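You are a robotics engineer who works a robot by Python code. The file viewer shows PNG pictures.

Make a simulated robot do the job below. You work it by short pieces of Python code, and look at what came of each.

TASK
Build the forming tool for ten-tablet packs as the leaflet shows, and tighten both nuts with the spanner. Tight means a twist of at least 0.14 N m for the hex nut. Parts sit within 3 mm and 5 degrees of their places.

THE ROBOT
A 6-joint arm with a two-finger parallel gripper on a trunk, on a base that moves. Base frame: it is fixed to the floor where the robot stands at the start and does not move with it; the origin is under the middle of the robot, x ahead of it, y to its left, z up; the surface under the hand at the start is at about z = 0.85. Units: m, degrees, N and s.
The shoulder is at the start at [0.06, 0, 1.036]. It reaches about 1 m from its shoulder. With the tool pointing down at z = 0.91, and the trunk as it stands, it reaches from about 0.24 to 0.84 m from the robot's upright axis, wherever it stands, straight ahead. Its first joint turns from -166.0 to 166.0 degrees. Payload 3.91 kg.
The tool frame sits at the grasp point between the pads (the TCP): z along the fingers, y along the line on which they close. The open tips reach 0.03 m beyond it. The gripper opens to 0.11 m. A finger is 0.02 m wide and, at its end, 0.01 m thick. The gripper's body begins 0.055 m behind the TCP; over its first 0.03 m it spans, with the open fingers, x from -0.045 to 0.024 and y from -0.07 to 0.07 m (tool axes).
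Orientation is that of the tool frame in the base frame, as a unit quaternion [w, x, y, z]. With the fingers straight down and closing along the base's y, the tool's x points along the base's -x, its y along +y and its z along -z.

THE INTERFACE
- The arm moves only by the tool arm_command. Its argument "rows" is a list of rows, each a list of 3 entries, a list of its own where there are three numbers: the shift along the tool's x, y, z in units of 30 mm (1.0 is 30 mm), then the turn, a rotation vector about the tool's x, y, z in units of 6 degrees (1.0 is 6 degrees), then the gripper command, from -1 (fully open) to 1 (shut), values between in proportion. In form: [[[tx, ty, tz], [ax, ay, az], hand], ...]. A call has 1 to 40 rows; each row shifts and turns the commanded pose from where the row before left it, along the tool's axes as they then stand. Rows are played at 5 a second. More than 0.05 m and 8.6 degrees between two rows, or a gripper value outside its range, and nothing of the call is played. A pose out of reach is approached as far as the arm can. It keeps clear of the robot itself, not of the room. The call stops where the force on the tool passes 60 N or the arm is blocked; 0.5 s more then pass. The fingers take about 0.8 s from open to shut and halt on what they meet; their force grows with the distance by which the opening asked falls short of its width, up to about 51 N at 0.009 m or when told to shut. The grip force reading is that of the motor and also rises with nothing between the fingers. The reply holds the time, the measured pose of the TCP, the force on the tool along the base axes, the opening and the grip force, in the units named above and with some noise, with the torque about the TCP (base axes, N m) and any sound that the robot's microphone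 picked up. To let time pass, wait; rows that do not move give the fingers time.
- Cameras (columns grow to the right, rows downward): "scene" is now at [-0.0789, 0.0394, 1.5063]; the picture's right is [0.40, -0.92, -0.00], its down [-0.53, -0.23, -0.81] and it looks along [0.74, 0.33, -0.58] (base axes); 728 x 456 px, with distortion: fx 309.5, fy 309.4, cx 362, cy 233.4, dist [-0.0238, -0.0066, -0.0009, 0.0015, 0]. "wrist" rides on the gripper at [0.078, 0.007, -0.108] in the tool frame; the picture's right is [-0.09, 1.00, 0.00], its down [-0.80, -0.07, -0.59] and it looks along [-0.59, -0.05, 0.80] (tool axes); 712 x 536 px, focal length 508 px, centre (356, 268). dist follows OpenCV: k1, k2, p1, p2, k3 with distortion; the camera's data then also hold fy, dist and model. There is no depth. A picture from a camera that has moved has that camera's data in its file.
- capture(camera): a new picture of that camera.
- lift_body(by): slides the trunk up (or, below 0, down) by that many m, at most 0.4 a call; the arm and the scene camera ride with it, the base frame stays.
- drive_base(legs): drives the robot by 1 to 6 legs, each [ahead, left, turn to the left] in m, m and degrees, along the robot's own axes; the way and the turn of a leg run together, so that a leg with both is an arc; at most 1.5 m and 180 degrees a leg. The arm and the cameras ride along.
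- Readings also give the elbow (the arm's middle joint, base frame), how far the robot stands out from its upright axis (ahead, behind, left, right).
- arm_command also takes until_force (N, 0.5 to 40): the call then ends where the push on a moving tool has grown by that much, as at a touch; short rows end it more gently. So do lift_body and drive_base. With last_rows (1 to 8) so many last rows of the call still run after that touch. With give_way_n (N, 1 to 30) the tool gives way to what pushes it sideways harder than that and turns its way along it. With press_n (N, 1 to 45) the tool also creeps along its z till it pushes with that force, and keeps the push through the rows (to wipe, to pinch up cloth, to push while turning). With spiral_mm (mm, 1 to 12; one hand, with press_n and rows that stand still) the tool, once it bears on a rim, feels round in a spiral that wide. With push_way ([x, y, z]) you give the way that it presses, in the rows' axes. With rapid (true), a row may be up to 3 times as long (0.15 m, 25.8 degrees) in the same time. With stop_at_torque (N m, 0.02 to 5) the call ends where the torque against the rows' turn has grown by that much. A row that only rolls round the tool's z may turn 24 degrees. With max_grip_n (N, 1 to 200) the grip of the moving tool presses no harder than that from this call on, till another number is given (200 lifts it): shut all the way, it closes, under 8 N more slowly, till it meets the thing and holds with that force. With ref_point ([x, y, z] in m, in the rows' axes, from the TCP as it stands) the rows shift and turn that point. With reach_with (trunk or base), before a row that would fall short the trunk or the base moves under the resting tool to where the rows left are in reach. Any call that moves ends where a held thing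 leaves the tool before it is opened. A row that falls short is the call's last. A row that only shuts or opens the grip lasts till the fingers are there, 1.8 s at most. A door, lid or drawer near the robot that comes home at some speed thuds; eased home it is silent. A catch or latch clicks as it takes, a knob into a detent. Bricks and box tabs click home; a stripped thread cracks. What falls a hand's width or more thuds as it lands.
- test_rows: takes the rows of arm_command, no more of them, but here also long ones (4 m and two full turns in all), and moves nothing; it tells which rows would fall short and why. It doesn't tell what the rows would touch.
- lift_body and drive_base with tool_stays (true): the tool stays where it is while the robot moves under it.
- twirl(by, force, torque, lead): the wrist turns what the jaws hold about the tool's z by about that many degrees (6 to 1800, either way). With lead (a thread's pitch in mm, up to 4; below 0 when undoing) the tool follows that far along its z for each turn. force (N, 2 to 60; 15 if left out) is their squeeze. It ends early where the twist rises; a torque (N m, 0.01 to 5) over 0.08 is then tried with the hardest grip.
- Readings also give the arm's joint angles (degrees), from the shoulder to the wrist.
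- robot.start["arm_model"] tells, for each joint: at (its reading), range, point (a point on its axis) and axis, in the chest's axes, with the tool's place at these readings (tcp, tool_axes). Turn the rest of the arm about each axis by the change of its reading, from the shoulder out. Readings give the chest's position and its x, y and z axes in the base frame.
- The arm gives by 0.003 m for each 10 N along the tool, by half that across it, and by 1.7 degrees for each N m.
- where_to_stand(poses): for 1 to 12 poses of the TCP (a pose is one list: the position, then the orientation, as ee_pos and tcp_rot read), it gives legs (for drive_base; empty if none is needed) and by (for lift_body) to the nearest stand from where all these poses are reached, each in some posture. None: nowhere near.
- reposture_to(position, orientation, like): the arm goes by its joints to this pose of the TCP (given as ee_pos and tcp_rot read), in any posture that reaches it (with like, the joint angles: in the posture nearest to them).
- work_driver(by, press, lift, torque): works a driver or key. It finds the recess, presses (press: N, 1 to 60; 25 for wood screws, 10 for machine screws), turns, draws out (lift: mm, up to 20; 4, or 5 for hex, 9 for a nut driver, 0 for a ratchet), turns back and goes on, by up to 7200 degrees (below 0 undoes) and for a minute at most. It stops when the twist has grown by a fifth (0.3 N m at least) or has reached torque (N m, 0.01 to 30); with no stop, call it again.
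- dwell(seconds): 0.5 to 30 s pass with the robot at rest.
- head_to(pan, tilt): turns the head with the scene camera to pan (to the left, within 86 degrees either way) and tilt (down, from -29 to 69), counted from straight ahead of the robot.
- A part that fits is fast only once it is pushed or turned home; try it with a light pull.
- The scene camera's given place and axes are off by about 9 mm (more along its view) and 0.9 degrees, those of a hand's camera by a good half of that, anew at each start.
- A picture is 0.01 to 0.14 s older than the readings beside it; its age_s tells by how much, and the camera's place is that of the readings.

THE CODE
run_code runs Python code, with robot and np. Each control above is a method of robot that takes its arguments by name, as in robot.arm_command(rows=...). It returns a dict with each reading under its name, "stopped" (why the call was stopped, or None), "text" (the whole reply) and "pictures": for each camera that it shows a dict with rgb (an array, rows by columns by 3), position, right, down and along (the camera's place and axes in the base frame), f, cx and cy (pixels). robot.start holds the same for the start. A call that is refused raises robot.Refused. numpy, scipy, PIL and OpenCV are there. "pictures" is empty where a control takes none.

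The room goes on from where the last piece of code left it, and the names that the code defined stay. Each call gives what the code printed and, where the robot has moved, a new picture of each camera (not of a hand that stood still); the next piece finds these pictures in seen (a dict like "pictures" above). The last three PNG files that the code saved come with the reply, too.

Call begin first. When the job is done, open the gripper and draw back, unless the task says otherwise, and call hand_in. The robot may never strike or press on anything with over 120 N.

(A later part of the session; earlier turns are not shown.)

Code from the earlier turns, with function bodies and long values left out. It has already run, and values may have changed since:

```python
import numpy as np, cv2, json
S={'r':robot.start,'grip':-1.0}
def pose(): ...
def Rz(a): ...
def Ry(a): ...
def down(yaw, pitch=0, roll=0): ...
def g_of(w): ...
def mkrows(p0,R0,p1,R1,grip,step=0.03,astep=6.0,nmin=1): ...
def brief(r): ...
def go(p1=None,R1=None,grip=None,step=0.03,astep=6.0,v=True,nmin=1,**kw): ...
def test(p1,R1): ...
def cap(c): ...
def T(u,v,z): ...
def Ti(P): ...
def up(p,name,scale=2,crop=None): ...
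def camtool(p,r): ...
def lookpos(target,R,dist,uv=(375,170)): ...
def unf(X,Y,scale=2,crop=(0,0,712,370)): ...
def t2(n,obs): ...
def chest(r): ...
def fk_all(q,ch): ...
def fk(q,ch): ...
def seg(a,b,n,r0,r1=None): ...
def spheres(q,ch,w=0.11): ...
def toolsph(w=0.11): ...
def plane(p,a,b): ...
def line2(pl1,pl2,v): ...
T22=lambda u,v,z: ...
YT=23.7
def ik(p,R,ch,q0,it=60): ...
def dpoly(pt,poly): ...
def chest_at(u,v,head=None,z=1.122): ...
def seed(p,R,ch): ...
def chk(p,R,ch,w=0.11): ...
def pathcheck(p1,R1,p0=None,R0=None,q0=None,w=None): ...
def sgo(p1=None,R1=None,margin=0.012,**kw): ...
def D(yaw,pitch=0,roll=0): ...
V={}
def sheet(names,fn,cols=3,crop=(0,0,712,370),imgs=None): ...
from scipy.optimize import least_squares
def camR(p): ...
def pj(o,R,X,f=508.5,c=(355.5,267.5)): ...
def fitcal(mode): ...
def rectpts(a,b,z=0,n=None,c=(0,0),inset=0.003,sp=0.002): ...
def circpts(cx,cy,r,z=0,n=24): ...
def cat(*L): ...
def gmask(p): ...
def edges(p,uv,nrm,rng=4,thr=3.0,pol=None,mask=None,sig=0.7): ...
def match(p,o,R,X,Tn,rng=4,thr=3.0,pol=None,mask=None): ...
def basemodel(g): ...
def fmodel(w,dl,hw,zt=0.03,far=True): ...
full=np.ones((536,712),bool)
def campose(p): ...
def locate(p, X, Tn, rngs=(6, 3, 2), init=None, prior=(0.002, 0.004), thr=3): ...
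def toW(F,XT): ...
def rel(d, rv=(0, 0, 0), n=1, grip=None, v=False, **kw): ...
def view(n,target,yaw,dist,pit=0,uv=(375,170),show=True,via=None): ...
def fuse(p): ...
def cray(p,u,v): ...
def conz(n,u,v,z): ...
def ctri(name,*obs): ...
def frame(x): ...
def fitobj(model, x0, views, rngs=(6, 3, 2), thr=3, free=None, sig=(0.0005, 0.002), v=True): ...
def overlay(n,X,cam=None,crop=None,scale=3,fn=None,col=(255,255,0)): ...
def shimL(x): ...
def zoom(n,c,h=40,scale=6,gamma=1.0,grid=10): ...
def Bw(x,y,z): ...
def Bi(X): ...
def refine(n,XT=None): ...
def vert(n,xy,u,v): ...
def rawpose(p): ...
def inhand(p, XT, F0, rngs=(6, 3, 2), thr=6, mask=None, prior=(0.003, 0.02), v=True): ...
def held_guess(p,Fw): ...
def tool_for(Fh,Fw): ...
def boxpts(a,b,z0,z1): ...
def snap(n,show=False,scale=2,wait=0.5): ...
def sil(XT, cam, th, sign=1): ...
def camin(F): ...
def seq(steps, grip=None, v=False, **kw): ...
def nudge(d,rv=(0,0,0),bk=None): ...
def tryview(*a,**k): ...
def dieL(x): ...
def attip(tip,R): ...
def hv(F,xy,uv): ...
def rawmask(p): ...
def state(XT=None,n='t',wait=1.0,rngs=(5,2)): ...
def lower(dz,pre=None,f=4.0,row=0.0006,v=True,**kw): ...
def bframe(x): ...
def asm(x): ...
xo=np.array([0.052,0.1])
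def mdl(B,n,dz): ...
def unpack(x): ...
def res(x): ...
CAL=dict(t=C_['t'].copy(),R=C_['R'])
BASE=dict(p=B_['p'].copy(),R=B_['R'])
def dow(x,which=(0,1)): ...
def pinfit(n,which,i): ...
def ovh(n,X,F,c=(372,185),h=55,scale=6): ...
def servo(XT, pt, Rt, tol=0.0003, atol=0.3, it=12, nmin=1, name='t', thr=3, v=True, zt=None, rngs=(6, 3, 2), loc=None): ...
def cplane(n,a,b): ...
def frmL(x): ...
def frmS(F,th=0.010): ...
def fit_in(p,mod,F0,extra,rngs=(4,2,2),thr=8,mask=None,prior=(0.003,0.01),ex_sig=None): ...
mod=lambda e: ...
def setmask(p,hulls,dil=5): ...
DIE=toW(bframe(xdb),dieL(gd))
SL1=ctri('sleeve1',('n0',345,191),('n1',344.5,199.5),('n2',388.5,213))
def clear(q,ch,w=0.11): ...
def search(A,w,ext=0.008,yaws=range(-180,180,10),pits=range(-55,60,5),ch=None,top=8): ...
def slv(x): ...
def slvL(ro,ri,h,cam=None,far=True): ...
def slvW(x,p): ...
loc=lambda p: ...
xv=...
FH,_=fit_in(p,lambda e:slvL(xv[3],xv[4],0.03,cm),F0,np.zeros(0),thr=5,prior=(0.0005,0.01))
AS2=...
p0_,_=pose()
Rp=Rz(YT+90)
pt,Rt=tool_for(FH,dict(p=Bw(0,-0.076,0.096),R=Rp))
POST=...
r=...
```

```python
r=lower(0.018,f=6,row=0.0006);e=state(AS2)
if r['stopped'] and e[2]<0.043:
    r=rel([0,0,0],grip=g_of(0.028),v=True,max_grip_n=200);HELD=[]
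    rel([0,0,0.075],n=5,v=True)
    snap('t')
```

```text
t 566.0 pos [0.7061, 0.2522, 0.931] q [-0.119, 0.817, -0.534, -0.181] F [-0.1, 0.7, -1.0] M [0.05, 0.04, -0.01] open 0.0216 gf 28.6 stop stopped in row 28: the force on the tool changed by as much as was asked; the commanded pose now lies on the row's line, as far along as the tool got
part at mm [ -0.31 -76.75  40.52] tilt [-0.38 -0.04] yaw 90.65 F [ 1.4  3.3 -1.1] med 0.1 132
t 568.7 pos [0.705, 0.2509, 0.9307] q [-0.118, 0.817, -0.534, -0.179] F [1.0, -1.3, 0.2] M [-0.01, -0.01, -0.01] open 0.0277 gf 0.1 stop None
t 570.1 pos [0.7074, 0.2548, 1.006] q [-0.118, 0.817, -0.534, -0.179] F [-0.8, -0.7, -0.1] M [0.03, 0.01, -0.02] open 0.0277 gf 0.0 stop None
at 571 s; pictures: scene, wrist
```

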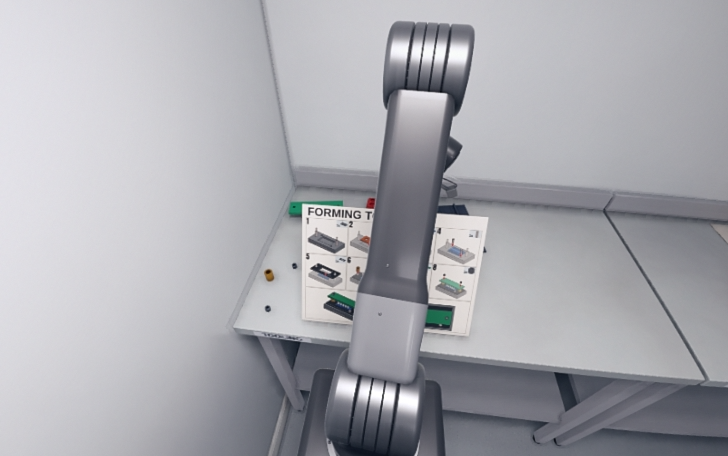

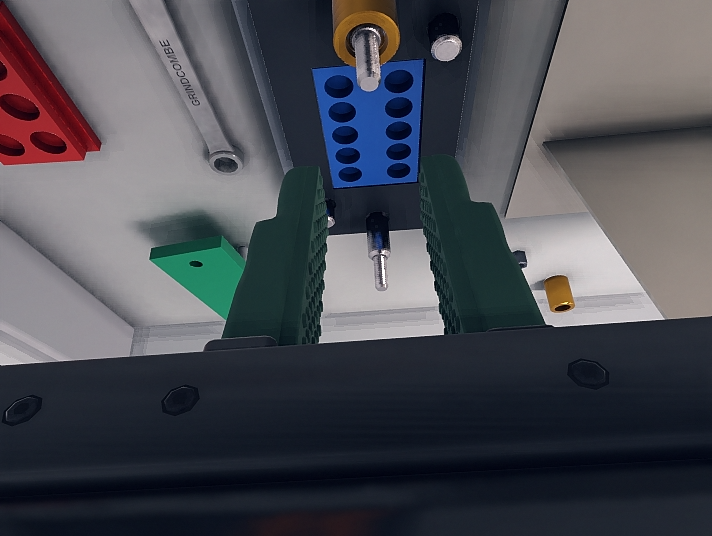

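```python
def chain(W,w=None):
    p0,R0=pose();q=np.array(S['r']['joint angles'],float);ok=True
    for p1,R1 in W:
        c=pathcheck(p1,R1,p0,R0,q,w);print(np.round(Ti(p1),3),c['leaf'],c['left'],c['back'],c['err'],np.round(c['q']));q=c['q'];p0,R0=p1,R1
        ok&=min(c['leaf'][0],c['left'][0],c['back'])>=0.012 and c['err']<0.001
    return ok
r=rel([0,0,0],grip=g_of(0.040))
Rg=D(-47,34);A=T(SL1[0],SL1[1],0.870)
WS=[(T(0.78,-0.02,1.03),D(20,0)),(attip(T(0.76,0.12,0.99),D(-47,20)),D(-47,20)),(attip(T(0.70,0.23,0.95),Rg),Rg),(attip(T(0.62,0.285,0.915),Rg),Rg),(attip(A-Rg[:,2]*0.03,Rg),Rg),(attip(A+Rg[:,2]*0.006,Rg),Rg)]
if chain(WS):
    for p1,R1 in WS[:4]: r=sgo(p1,R1,step=0.02,v=False)
    snap('v0');print(S['r']['text'])
```

```text
[ 0.78 -0.02  1.03] (0.058, 5) (0.253, 2) 0.201 0.0 [ -7.  46.   0.  73.  -0.  62. -13.]
[0.767 0.112 1.018] (0.066, 5) (0.172, 5) 0.179 0.0 [-14.  52.   0.  62.  18.  77.  56.]
[0.711 0.218 0.975] (0.085, 5) (0.09, 5) 0.184 0.0 [-20.  56.   0.  64.  32.  77.  56.]
[0.631 0.273 0.94 ] (0.042, 5) (0.035, 5) 0.226 0.0 [-28.  54.   0.  75.  37.  65.  56.]
[0.602 0.276 0.92 ] (0.03, 5) (0.031, 5) 0.308 0.0 [-30.  54.   0.  80.  39.  61.  54.]
[0.589 0.291 0.89 ] (0.024, 3) (0.016, 5) 0.329 0.0 [-32.  57.   0.  80.  41.  57.  53.]
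time_s: 582.0
ee_pos: [0.4679, 0.5048, 0.9378]
tcp_rot: [-0.287, 0.192, 0.936, 0.059]
force: [0.2, -0.3, -0.3]
mean force: [-0.15, 0.04, -0.08]
moment: [0.01, 0.02, -0.01]
opening: 0.0394
gripper_force: 0.1
joint angles: [-28.3, 54.1, 0.0, 75.5, 36.9, 64.9, 55.5]
elbow: [0.4004, 0.3127, 1.4075]
trunk travel left (down, up): [-0.529, 0.011]
robot x, y, heading: [0.1489, 0.0325, 24.2]
stands out: [0.612, 0.28, 0.334, 0.28]
chest position: [0.1505, 0.0362, 1.1143]
chest axes: [[0.9104, 0.4137, -0.0014], [-0.4137, 0.9104, -0.001], [0.0008, 0.0015, 1.0]]
head pan, tilt: [4.9, 44.9]
at 582 s; pictures: scene, wrist
```

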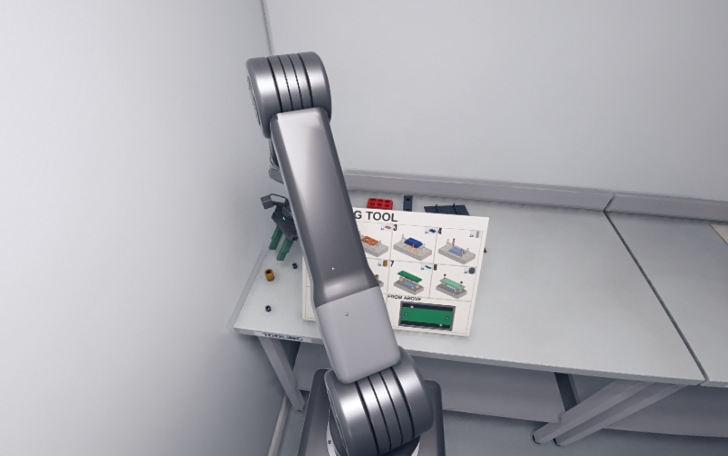

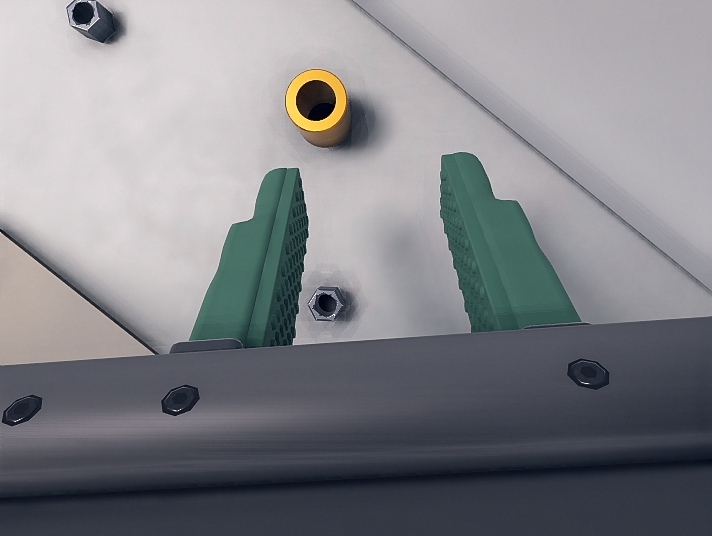

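```python
ro,ri=xv[3],xv[4]
xv=fitobj(lambda x:toW(dict(p=T(*x[:3]),R=np.eye(3)),slvL(x[3],x[4],0.03)),[SL1[0],SL1[1],0.880,ro,ri],['v0','n0','n2'],thr=5,rngs=(5,2,2),free=[0,1])
A=T(xv[0],xv[1],0.870)
loc=lambda p:locate(p,*toW(dict(p=T(*xv[:3]),R=np.eye(3)),slvL(ro,ri,0.03)),thr=8,rngs=(6,3,2),prior=(0.001,0.001))
sgo(attip(A-Rg[:,2]*0.03,Rg),Rg,step=0.01,until_force=4)
p=servo(None,attip(A-Rg[:,2]*0.03,Rg),Rg,tol=0.0009,zt=0.002,atol=0.5,loc=loc)
r=rel(Rg[:,2]*0.036,n=12,until_force=4,v=True)
p=snap('t');c,x,m,k=loc(p);p['tp'],p['tR']=c[2],c[3];print(Ti(attip(A+Rg[:,2]*0.006,Rg)-p['tp'])*1000,m,k,S['r']['stands out'],S['r']['mean force'])
```

```text
fit [0.5791 0.3024 0.88   0.0115 0.0073] med 0.226 n [76, 76, 75] shift mm [[-0.2, -0.4, 4.2], [0.5, 0.6, 0.8], [-0.2, -0.1, 0.2]]
t 583.8 pos [0.4382, 0.4962, 0.9208] q [-0.287, 0.197, 0.936, 0.059] F [0.1, -1.2, 0.1] M [-0.02, 0.0, -0.01] open 0.0394 gf 0.1 stop None
  err mm [ 2.62  0.22 -4.53] deg [-0.02 -0.14  0.4 ] med 0.47 n 76
  err mm [-0.61  0.31  0.08] deg [-0.03 -0.15  0.43] med 0.43 n 76
t 588.1 pos [0.4247, 0.5041, 0.8888] q [-0.287, 0.197, 0.936, 0.06] F [-0.1, 0.1, -0.4] M [-0.01, -0.03, -0.01] open 0.0394 gf 0.0 stop None
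[-2.4052  0.2265 -1.3405] 0.6007313652382524 76 [0.572, 0.28, 0.352, 0.28] [0.35, -0.15, 0.1]
at 589 s; pictures: scene, wrist
```

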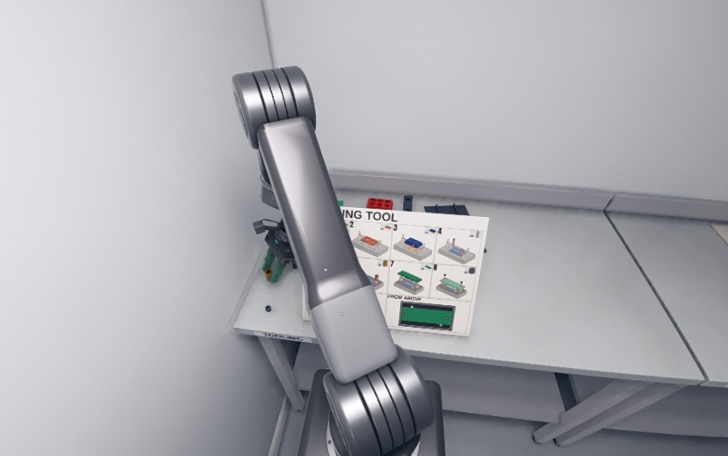

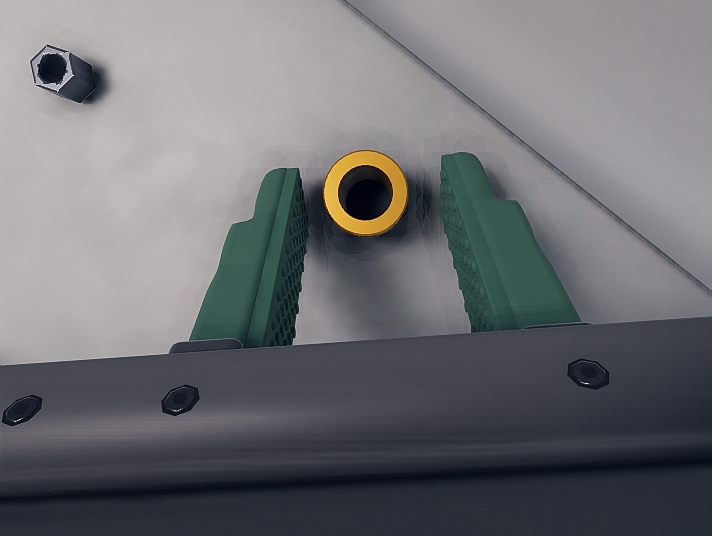

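```python
def borepos(p,z=0.880):
    o,R=campose(p);X,Tn=toW(dict(p=T(xv[0],xv[1],z),R=np.eye(3)),circpts(0,0,ri,0,n=36));x=np.zeros(2)
    for rng in (8,3):
        e,nr,ok=match(p,o,R,X+np.r_[x,0],Tn,rng,10)
        x=least_squares(lambda x:((pj(o,R,X+np.r_[x,0])-e)*nr).sum(1)[ok],x,loss='soft_l1',f_scale=0.3,x_scale=0.001).x
    return T(xv[0],xv[1],z)+np.r_[x,0]
for i in range(4):
    p=snap('t');Xs=borepos(p);h=p['tR'].T@(Xs-[0,0,0.01]-p['tp']);print(h*1000)
    if abs(h[1])<0.0005: break
    rel(p['tR'][:,1]*h[1])
pre=p;F0=held_guess(pre,dict(p=Xs,R=Rz(YT-47)));print(F0['p']*1000);F0['p'][1]=0
r=rel([0,0,0],grip=1,max_grip_n=30,n=1,v=True)
p=snap('g0');brief(S['r'])
rel(T(0.004,-0.008,0.025),n=5,v=True)
sgo(*WS[3],step=0.015)
p=snap('g1',wait=1.0);print(S['r']['mean force'])
sgo(*WS[2],step=0.02)
sheet(None,'o.png',2,imgs=[ovh(n,slvL(ro,ri,0.03)[0],F0,h=70,scale=5) for n in ('g0','g1')])
```

```text
[ 1.8979 -1.6975 23.7366]
[ 2.3575 -0.0805 23.5425]
[ 7.963  -0.0915 15.2613]
t 591.6 pos [0.4244, 0.5034, 0.8877] q [-0.287, 0.197, 0.936, 0.057] F [0.4, 0.6, 0.4] M [0.0, 0.01, 0.03] open 0.0219 gf 27.8 stop None
t 592.1 pos [0.4244, 0.5034, 0.8877] q [-0.287, 0.198, 0.936, 0.058] F [-0.5, 0.2, -0.4] M [-0.01, -0.01, -0.03] open 0.0219 gf 27.1 stop None
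t 593.4 pos [0.4302, 0.4972, 0.9135] q [-0.287, 0.198, 0.936, 0.058] F [0.3, 0.7, -0.4] M [0.02, -0.03, -0.01] open 0.0219 gf 26.9 stop None
t 594.6 pos [0.4691, 0.5027, 0.9369] q [-0.284, 0.193, 0.937, 0.058] F [0.1, -0.7, -1.2] M [0.01, 0.0, 0.01] open 0.0219 gf 27.5 stop None
[0.01, 0.13, -0.63]
t 597.1 pos [0.5637, 0.4864, 0.9781] q [-0.287, 0.191, 0.937, 0.059] F [0.8, 0.4, -1.6] M [-0.02, -0.02, -0.02] open 0.0219 gf 27.6 stop None
at 597 s; pictures: scene, wrist, o.png
```

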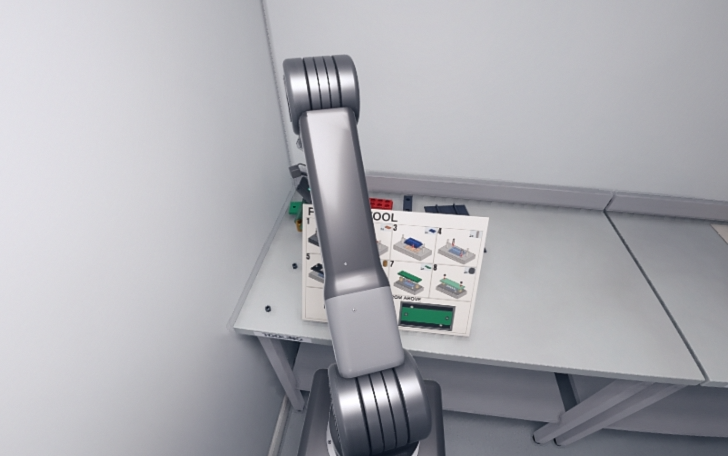

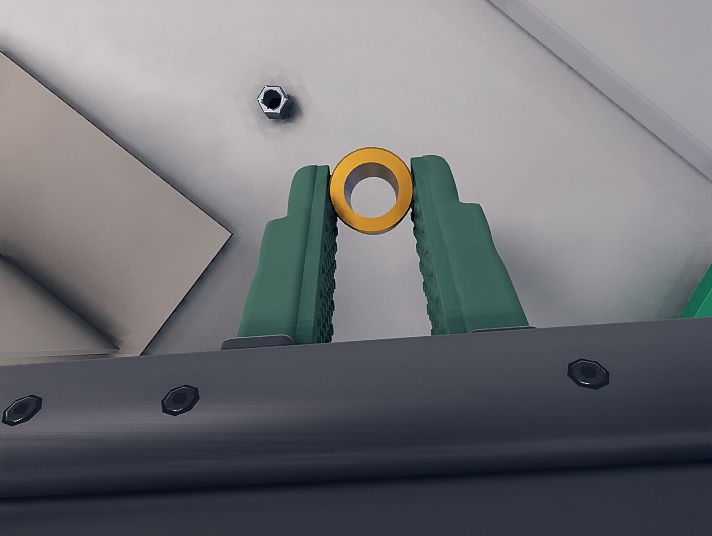

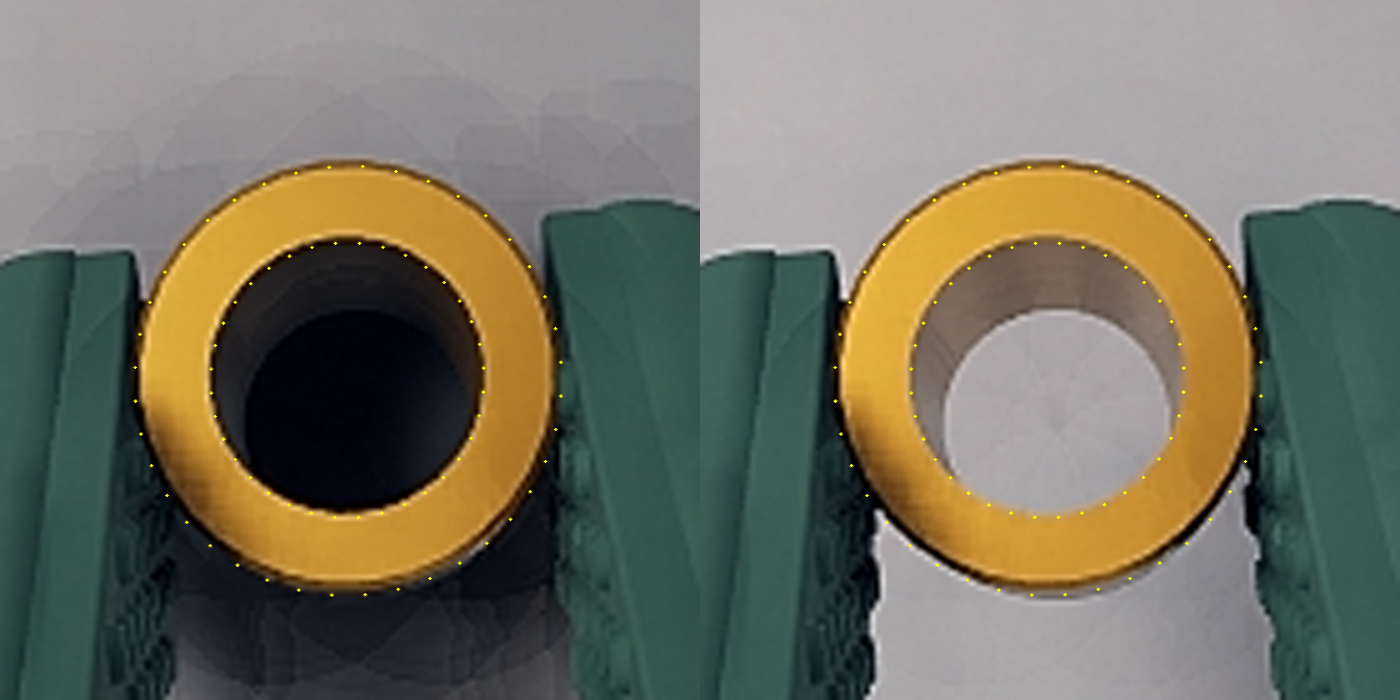

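```python
p=snap('g2');cm=camin(F0)
def bore(e):
    X,Tn=circpts(0,0,ri,0,n=48);Xb,Tb=circpts(0,0,ri,-0.03,n=48)
    uv=pj(CAL['t'],CAL['R'],Xb@F0['R'].T+F0['p']);ct=pj(CAL['t'],CAL['R'],F0['p'])[0];m=np.linalg.norm(uv-ct,axis=1)<23
    return cat((X,Tn),(Xb[m],Tb[m]))
FH,_=fit_in(p,bore,F0,np.zeros(0),thr=8,prior=(0.0005,0.01),rngs=(3,2),mask=full)
HELD=[boxpts(0.0118,0.0118,-0.03,0)@FH['R'].T+FH['p']]
Rp=Rz(YT+0)
W=[tool_for(FH,dict(p=T(0.74,0.19,1.01),R=Rz(YT-40))),tool_for(FH,dict(p=Bw(0,0.076,0.125),R=Rp)),tool_for(FH,dict(p=Bw(0,0.076,0.096),R=Rp)),tool_for(FH,dict(p=Bw(0,0.076,0.04),R=Rp))]
if chain(W):
    for w_ in W[:2]: sgo(*w_,v=False,step=0.02)
    pt,Rt=W[2]
    p=servo(AS2,pt,Rt,tol=0.0007,zt=0.0015,atol=0.35,nmin=3,rngs=(6,3,2))
    overlay('t',np.vstack([AS2[0],POST[0]]),crop=(50,0,550,330),scale=3,fn='o.png')
```

```text
in hand [ 8.62 -0.01 14.55] rot [-0.11  0.22 -0.08] extra [] med 0.05 n 69
[0.752 0.18  1.017] (0.092, 5) (0.101, 5) 0.163 0.0 [-16.  57.   0.  54.  28.  89.  52.]
[0.765 0.108 1.012] (0.109, 3) (0.131, 5) 0.122 0.0 [-16.  63.   0.  46.  10. 104.  17.]
[0.765 0.108 0.983] (0.093, 3) (0.133, 4) 0.122 0.0 [-16.  65.   0.  47.  10. 101.  16.]
[0.765 0.108 0.927] (0.062, 3) (0.133, 4) 0.122 0.0 [-16.  69.   0.  47.   9.  96.  15.]
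  err mm [  1.67  -0.56 -28.01] deg [ 0.3  -0.05  0.19] med 0.23 n 272
  err mm [-1.04 -0.83  1.28] deg [0.27 0.21 0.21] med 0.18 n 276
  err mm [ 0.06 -0.28  0.49] deg [0.33 0.3  0.21] med 0.22 n 280
  err mm [-0.13  0.75 -0.46] deg [-0.11  0.2   0.21] med 0.21 n 277
  err mm [-0.07  0.11 -1.17] deg [-0.2   0.24  0.2 ] med 0.23 n 279
at 606 s; pictures: scene, wrist, o.png
```

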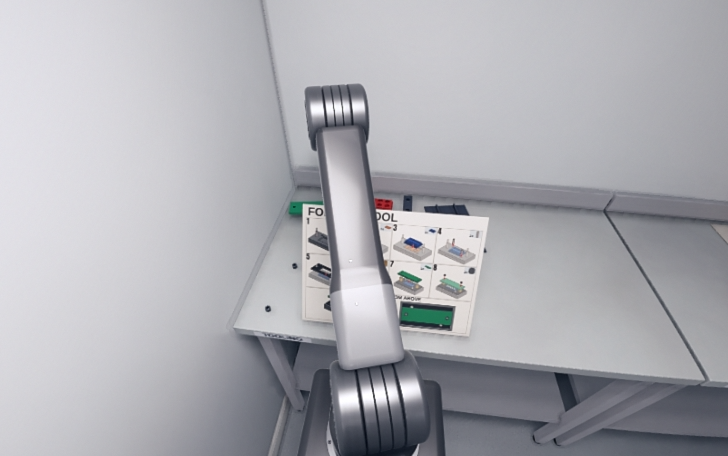

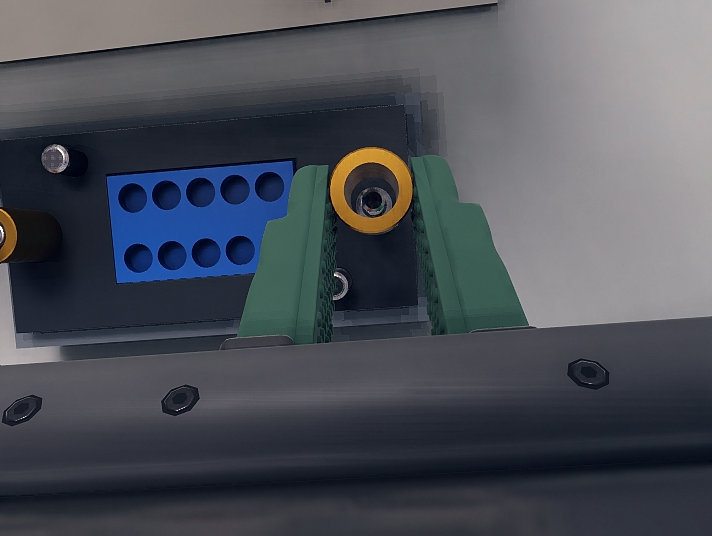

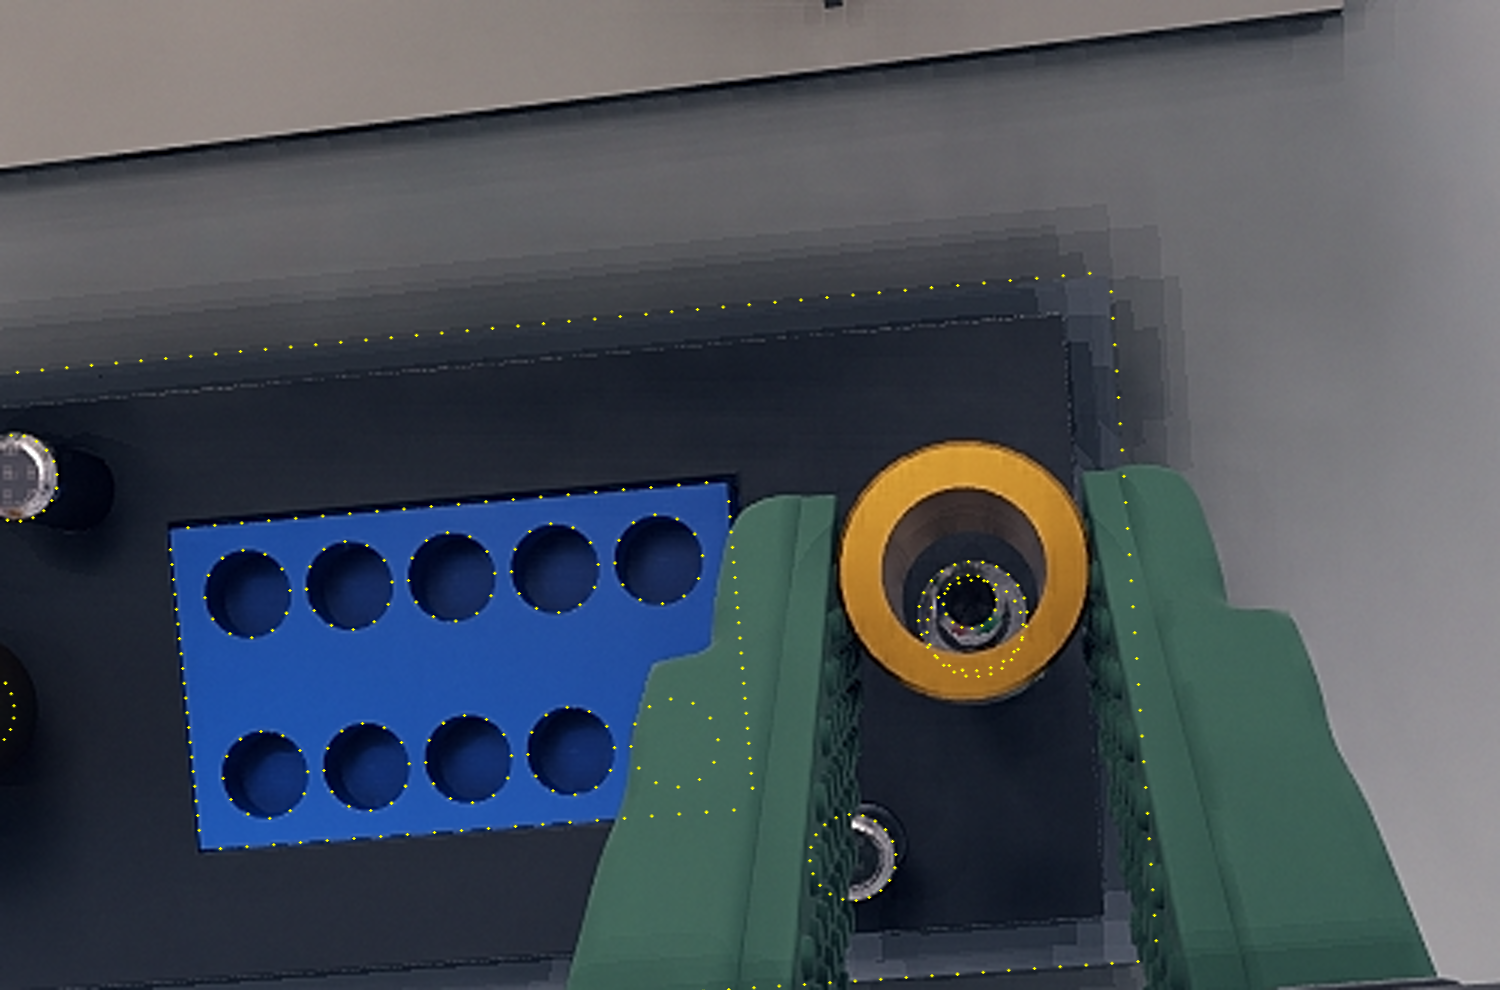

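```python
r=lower(0.026,f=4,row=0.0015);e=state(AS2)
if not r['stopped']:
    pt,Rt=tool_for(FH,dict(p=Bw(0,0.076,0.0705),R=Rp))
    p=servo(AS2,pt,Rt,tol=0.0005,zt=0.0015,atol=0.4,nmin=3,rngs=(5,2))
    r=lower(0.02,f=6,row=0.0006);e=state(AS2)
    if not r['stopped']:
        r=lower(0.016,f=6,row=0.0006);e=state(AS2)
```

```text
t 609.7 pos [0.6569, 0.4057, 0.9598] q [-0.286, -0.194, 0.936, -0.058] F [-0.4, 0.6, -1.4] M [0.0, 0.03, -0.01] open 0.0219 gf 27.1 stop None
part at mm [-0.7  76.06 70.59] tilt [-0.05  0.14] yaw 0.55 F [ 0.1 -0.  -0.4] med 0.2 235
  err mm [ 0.7   0.   -0.18] deg [0.1  0.04 0.16] med 0.21 n 236
  err mm [ 0.71 -0.04 -0.07] deg [0.14 0.05 0.17] med 0.2 n 234
  err mm [-0.44  0.01  0.19] deg [-0.14  0.13  0.22] med 0.2 n 238
t 620.4 pos [0.6581, 0.4067, 0.94] q [-0.288, -0.192, 0.936, -0.057] F [-0.7, 0.2, -0.5] M [0.0, -0.02, -0.01] open 0.0219 gf 27.4 stop None
part at mm [ 0.08 76.16 51.81] tilt [ 0.07 -0.08] yaw 0.45 F [ 0.   0.2 -0.6] med 0.23 223
t 626.9 pos [0.6568, 0.4053, 0.9286] q [-0.287, -0.192, 0.937, -0.057] F [2.3, 1.8, -0.3] M [0.03, -0.05, 0.0] open 0.0219 gf 26.7 stop stopped in row 25: the force on the tool changed by as much as was asked; the commanded pose now lies on the row's line, as far along as the tool got
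part at mm [-0.38 75.9  40.63] tilt [ 0.17 -0.31] yaw 0.58 F [ 2.6  0.2 -0.3] med 0.16 219
at 628 s; pictures: scene, wrist
```

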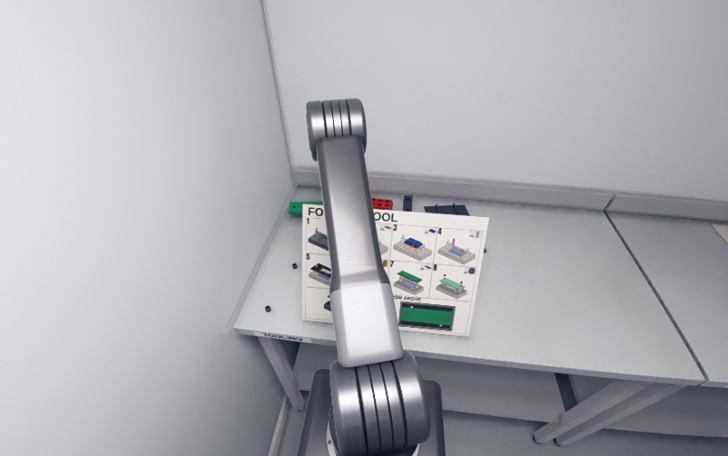

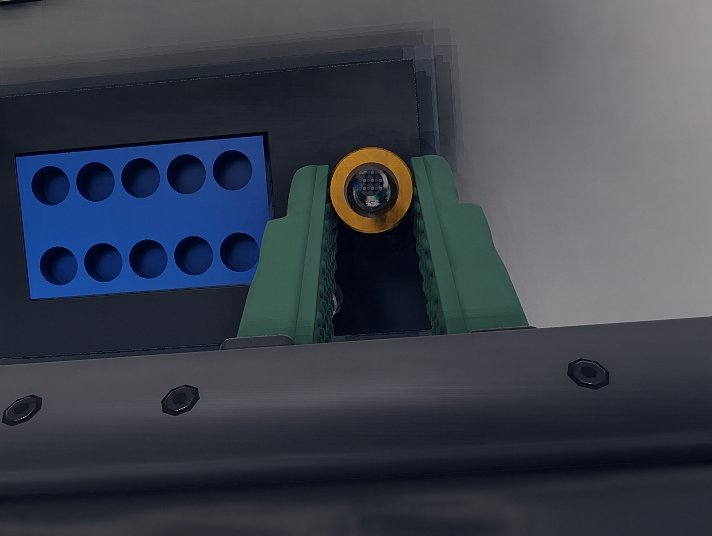

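```python
r=rel([0,0,0],grip=g_of(0.028),v=True,max_grip_n=200);HELD=[]
rel([0,0,0.075],n=5,v=True)
sgo(Bw(0.03,0.03,0.15),D(10,5),grip=-1,v=False)
view('k2',(0.76,0.032,0.89),10,0.30,pit=10,show=False)
view('k0',(0.76,0.032,0.89),95,0.30,show=False)
tryview('e0',(0.871,0.228,0.887),95,0.32,show=False)
tryview('e2',(0.871,0.228,0.875),20,0.29,pit=-22,show=False,uv=(420,170))
tryview('e1',(0.871,0.228,0.887),-10,0.33,pit=5,show=False,uv=(450,150))
sheet([n for n in ['k2','k0','e0','e2','e1'] if n in V],'sheet.png',2)
```

```text
t 628.7 pos [0.656, 0.4054, 0.9286] q [-0.287, -0.193, 0.936, -0.059] F [-0.4, -0.7, -0.1] M [0.0, 0.0, -0.01] open 0.0276 gf 0.0 stop None
t 630.1 pos [0.6564, 0.4068, 1.0022] q [-0.287, -0.192, 0.937, -0.059] F [1.0, 0.4, -0.2] M [0.0, -0.02, -0.02] open 0.0276 gf 0.1 stop None
k2 [0.7381 0.0239 1.0584] [-11.7, 43.1, 0.0, 72.6, 0.5, 74.3, 2.1]
k0 [ 0.769  -0.0208  1.0521] [-6.8, 42.7, 0.0, 74.1, -0.3, 63.2, -87.3]
e0 [0.8828 0.1698 1.0678] [-21.0, 59.8, 0.0, 38.3, -0.3, 81.9, -73.2]
e2 [0.7882 0.1652 0.9929] [-24.2, 46.3, 0.0, 82.7, -2.4, 28.9, 6.4]
e1 [0.8224 0.182  1.0803] [-23.2, 53.4, 0.0, 48.3, 2.3, 82.4, 33.7]
at 644 s; pictures: scene, wrist, sheet.png
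```

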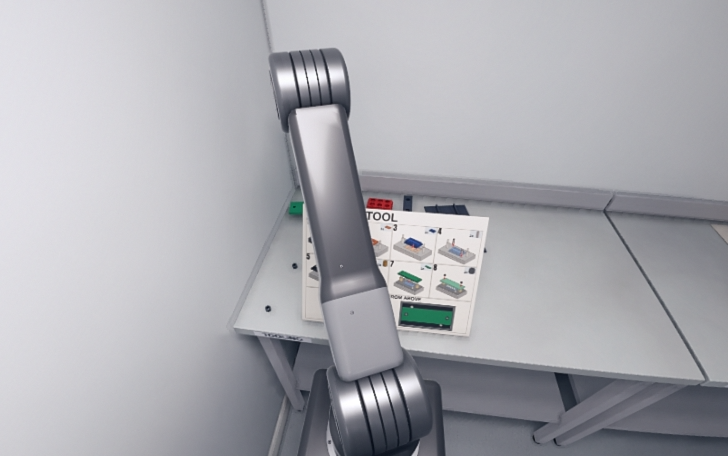

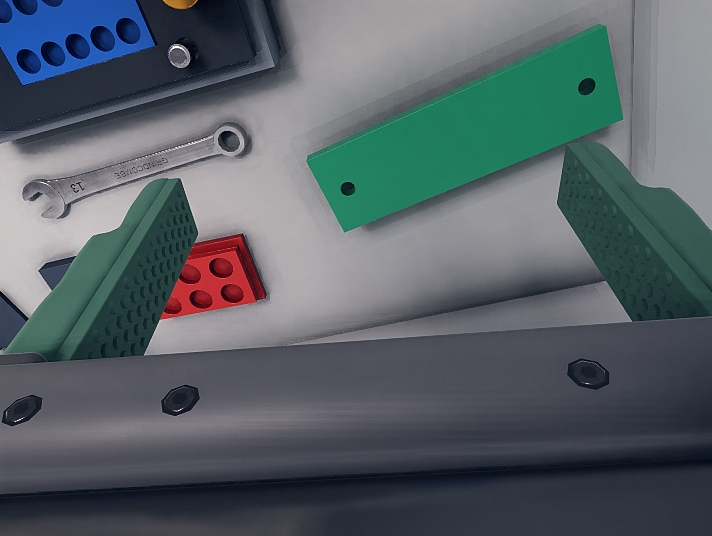

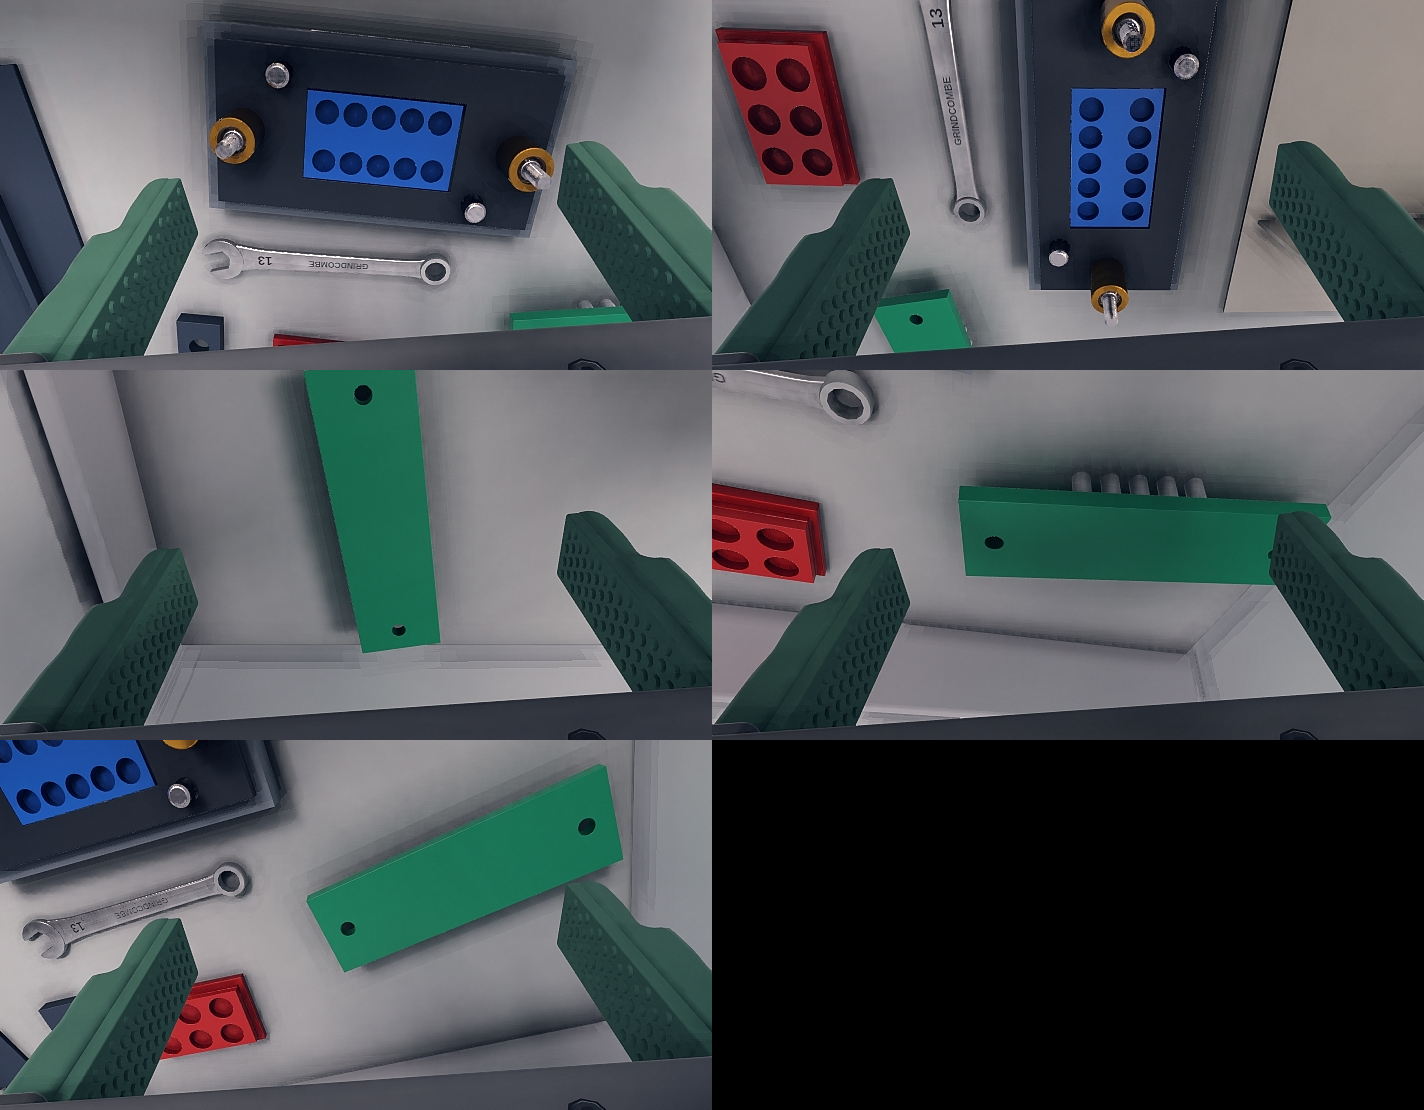

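```python
def grnL(x): return cat(rectpts(x[0],x[1],n=40),circpts(0,-0.076,x[2],n=20),circpts(0,0.076,x[2],n=20))
a=ctri('R',('e0',363,25),('e2',282,172),('e1',348,189));b=ctri('L',('e0',399,260),('e1',586.5,86.5))
xg=fitobj(lambda x:toW(frame(x),grnL(x[4:])),[*((a+b)/2),np.degrees(np.arctan2(a[0]-b[0],b[1]-a[1])),0.0275,0.092,0.0044],['e0','e1','e2'],thr=5,rngs=(5,2,2));print(xg*1000)
cams=S['cams']
s=least_squares(lambda z:pj(*cams[2],frame(xg)['p']+frame(xg)['R']@[-xg[4],-xg[5],z[0]])[0]-[248,116.5],[-0.01]);print('thickness',s.x,s.fun)
for n in ('k0','k2'): refine(n,AS2)
def stack(x): return cat(toW(bframe([x[0],x[1],0.0098,x[2]]),rectpts(0.044,0.092,n=40)),toW(BASE,cat(circpts(x[3],x[4],0.0112,x[5],n=24),circpts(x[6],x[7],0.0112,x[8],n=24))))
xk=fitobj(stack,[0,0,0,0,-0.076,0.04,0,0.076,0.04],['k0','k2'],sig=(0.0001,0.0003),rngs=(3,2));print(xk*1000)
sheet(None,'o.png',2,imgs=[overlay(n,toW(frame(xg),grnL(xg[4:]))[0],cams[i],crop=(220,0,660,300),scale=2) for i,n in enumerate(['e0','e1','e2'])]+[overlay('k2',stack(xk)[0],crop=(170,0,610,300),scale=2)])
```

```text
R [0.8832 0.1527 0.8866] [(-0.4, -0.0), (-1.0, 0.7), (0.5, -1.0)]
L [0.8579 0.3017 0.8883] [(0.1, -0.1), (0.1, 0.1)]
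fit [0.8708 0.2276 0.8873 9.4233 0.0278 0.0919 0.0047] med 0.123 n [153, 189, 129] shift mm [[-0.1, -0.2, -0.5], [-0.3, 0.2, 0.0], [0.6, -0.0, 0.4]]
[ 870.7649  227.6355  887.2969 9423.2674   27.7844   91.8664    4.7257]
thickness [-0.0085] [-0.9858 -0.0891]
fit [-0.0007  0.0003  0.0498 -0.0002 -0.0762  0.0398 -0.0006  0.0754  0.0404] med 0.322 n [149, 178] shift mm [[-0.1, -0.1, 0.5], [0.1, 0.1, 0.0]]
[ -0.74     0.3466  49.7801  -0.1971 -76.151   39.8205  -0.5942  75.3736  40.4296]
at 644 s; pictures: o.png
```

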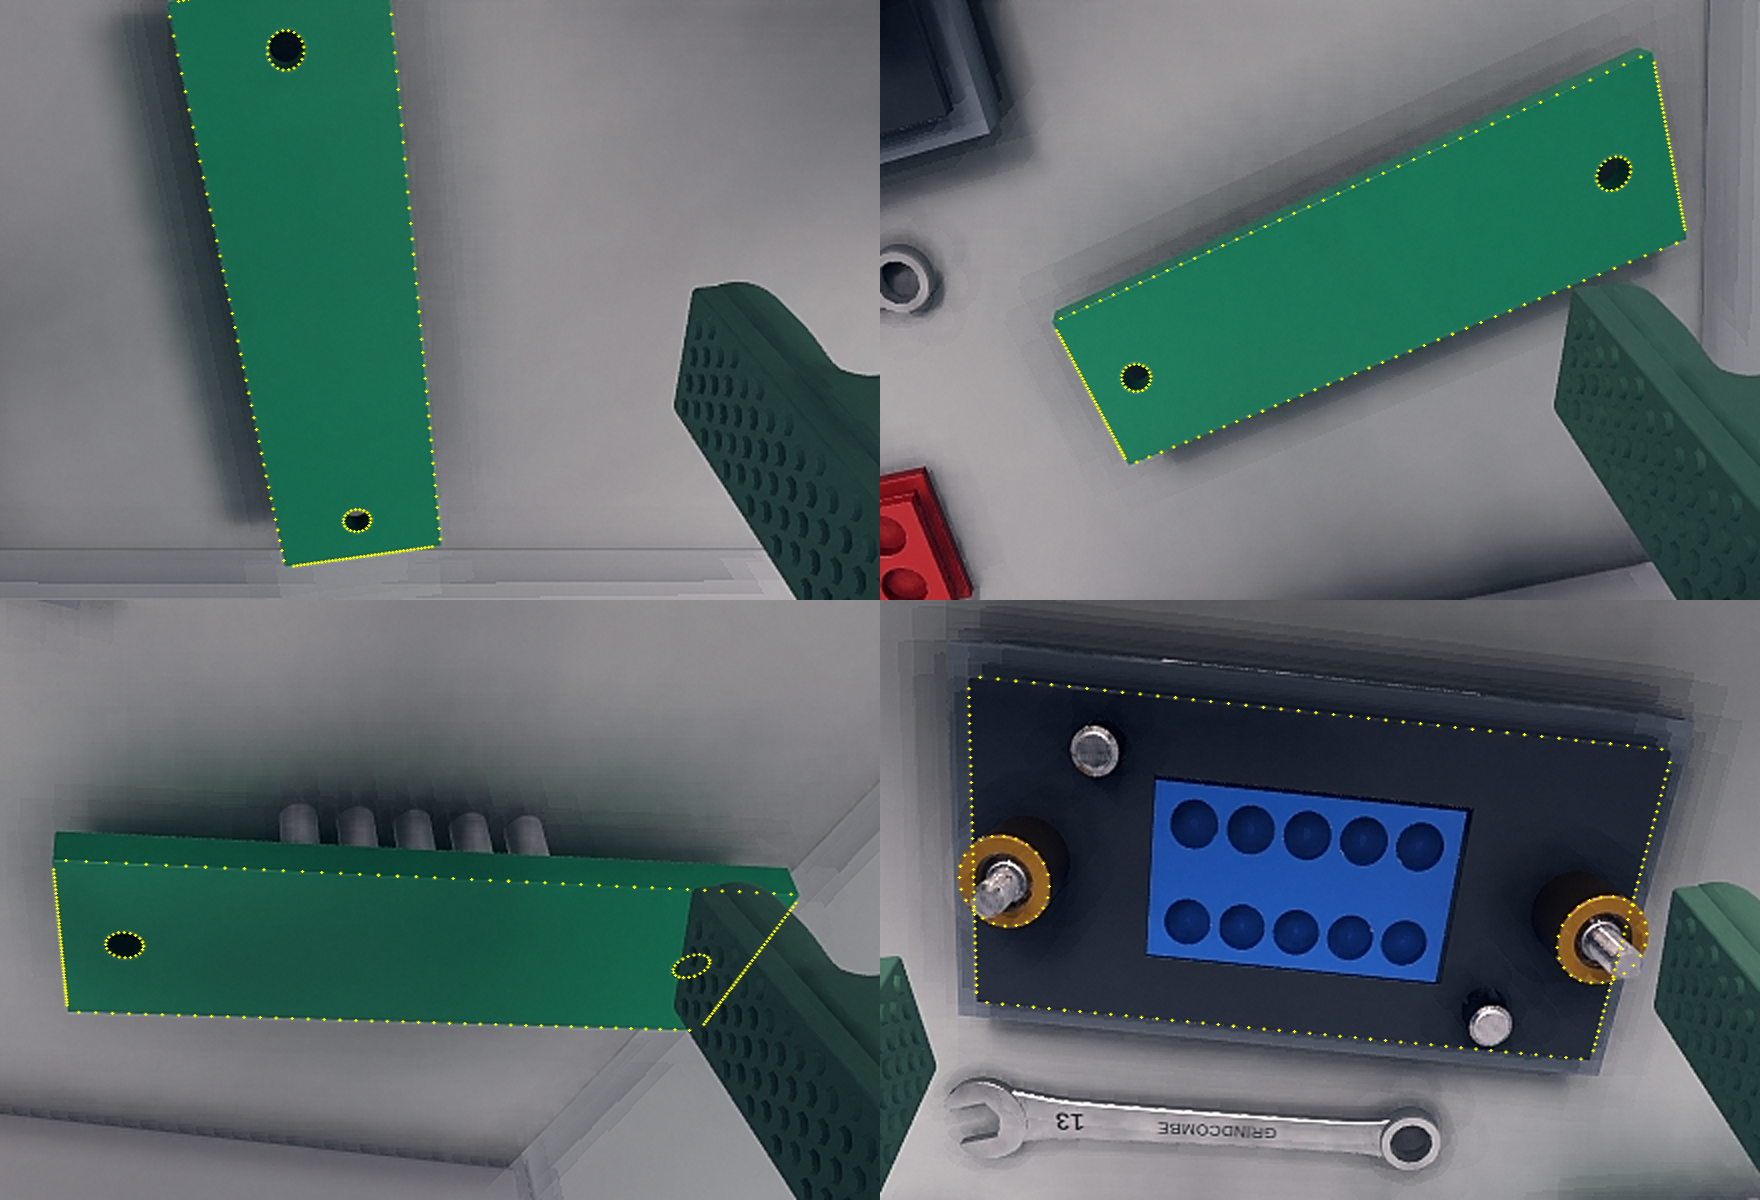

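```python
GR=toW(frame(xg),grnL(xg[4:]))
Rg=D(xg[3]+90,-8)
r=rel([0,0,0],grip=g_of(0.076))
A=T(xg[0],xg[1],xg[2]-0.005)
pg=attip(A+Rg[:,2]*0.009,Rg)
W=[(pg+T(-0.02,-0.03,0.12),Rg),(pg+[0,0,0.05],Rg),(pg,Rg)]
if chain(W):
    sgo(*W[0],v=False,astep=8);sgo(*W[1])
    p=servo(GR,*W[1],tol=0.0005,zt=0.001,atol=0.3,nmin=5,thr=5)
    overlay('t',GR[0],crop=(150,0,600,350),scale=3,fn='o.png')
```

```text
[0.851 0.195 1.023] (0.13, 5) (0.062, 4) 0.117 0.0 [-21.  58.   0.  48.   8.  72. -80.]
[0.871 0.225 0.953] (0.082, 3) (0.046, 4) 0.097 0.0 [-23.  67.   0.  42.   8.  69. -78.]
[0.871 0.225 0.903] (0.053, 3) (0.046, 4) 0.097 0.0 [-23.  71.   0.  42.   9.  65. -79.]
t 648.9 pos [0.7063, 0.5559, 0.9535] q [-0.035, 0.876, -0.477, -0.062] F [-0.2, 1.4, 0.3] M [0.0, 0.0, 0.0] open 0.0758 gf 0.0 stop None
  err mm [ 2.04 -0.96 -0.65] deg [-0.47  0.12  0.42] med 0.16 n 117
  err mm [ 0.75 -0.08  0.43] deg [ 0.04  0.06 -0.09] med 0.16 n 117
  err mm [-0.5  -0.99  0.35] deg [ 0.04  0.13 -0.07] med 0.14 n 117
  err mm [ 0.14  0.43 -0.55] deg [ 0.07  0.07 -0.09] med 0.16 n 118
  err mm [ 0.08 -0.28 -0.41] deg [ 0.01  0.05 -0.08] med 0.17 n 117
at 654 s; pictures: scene, wrist, o.png
```

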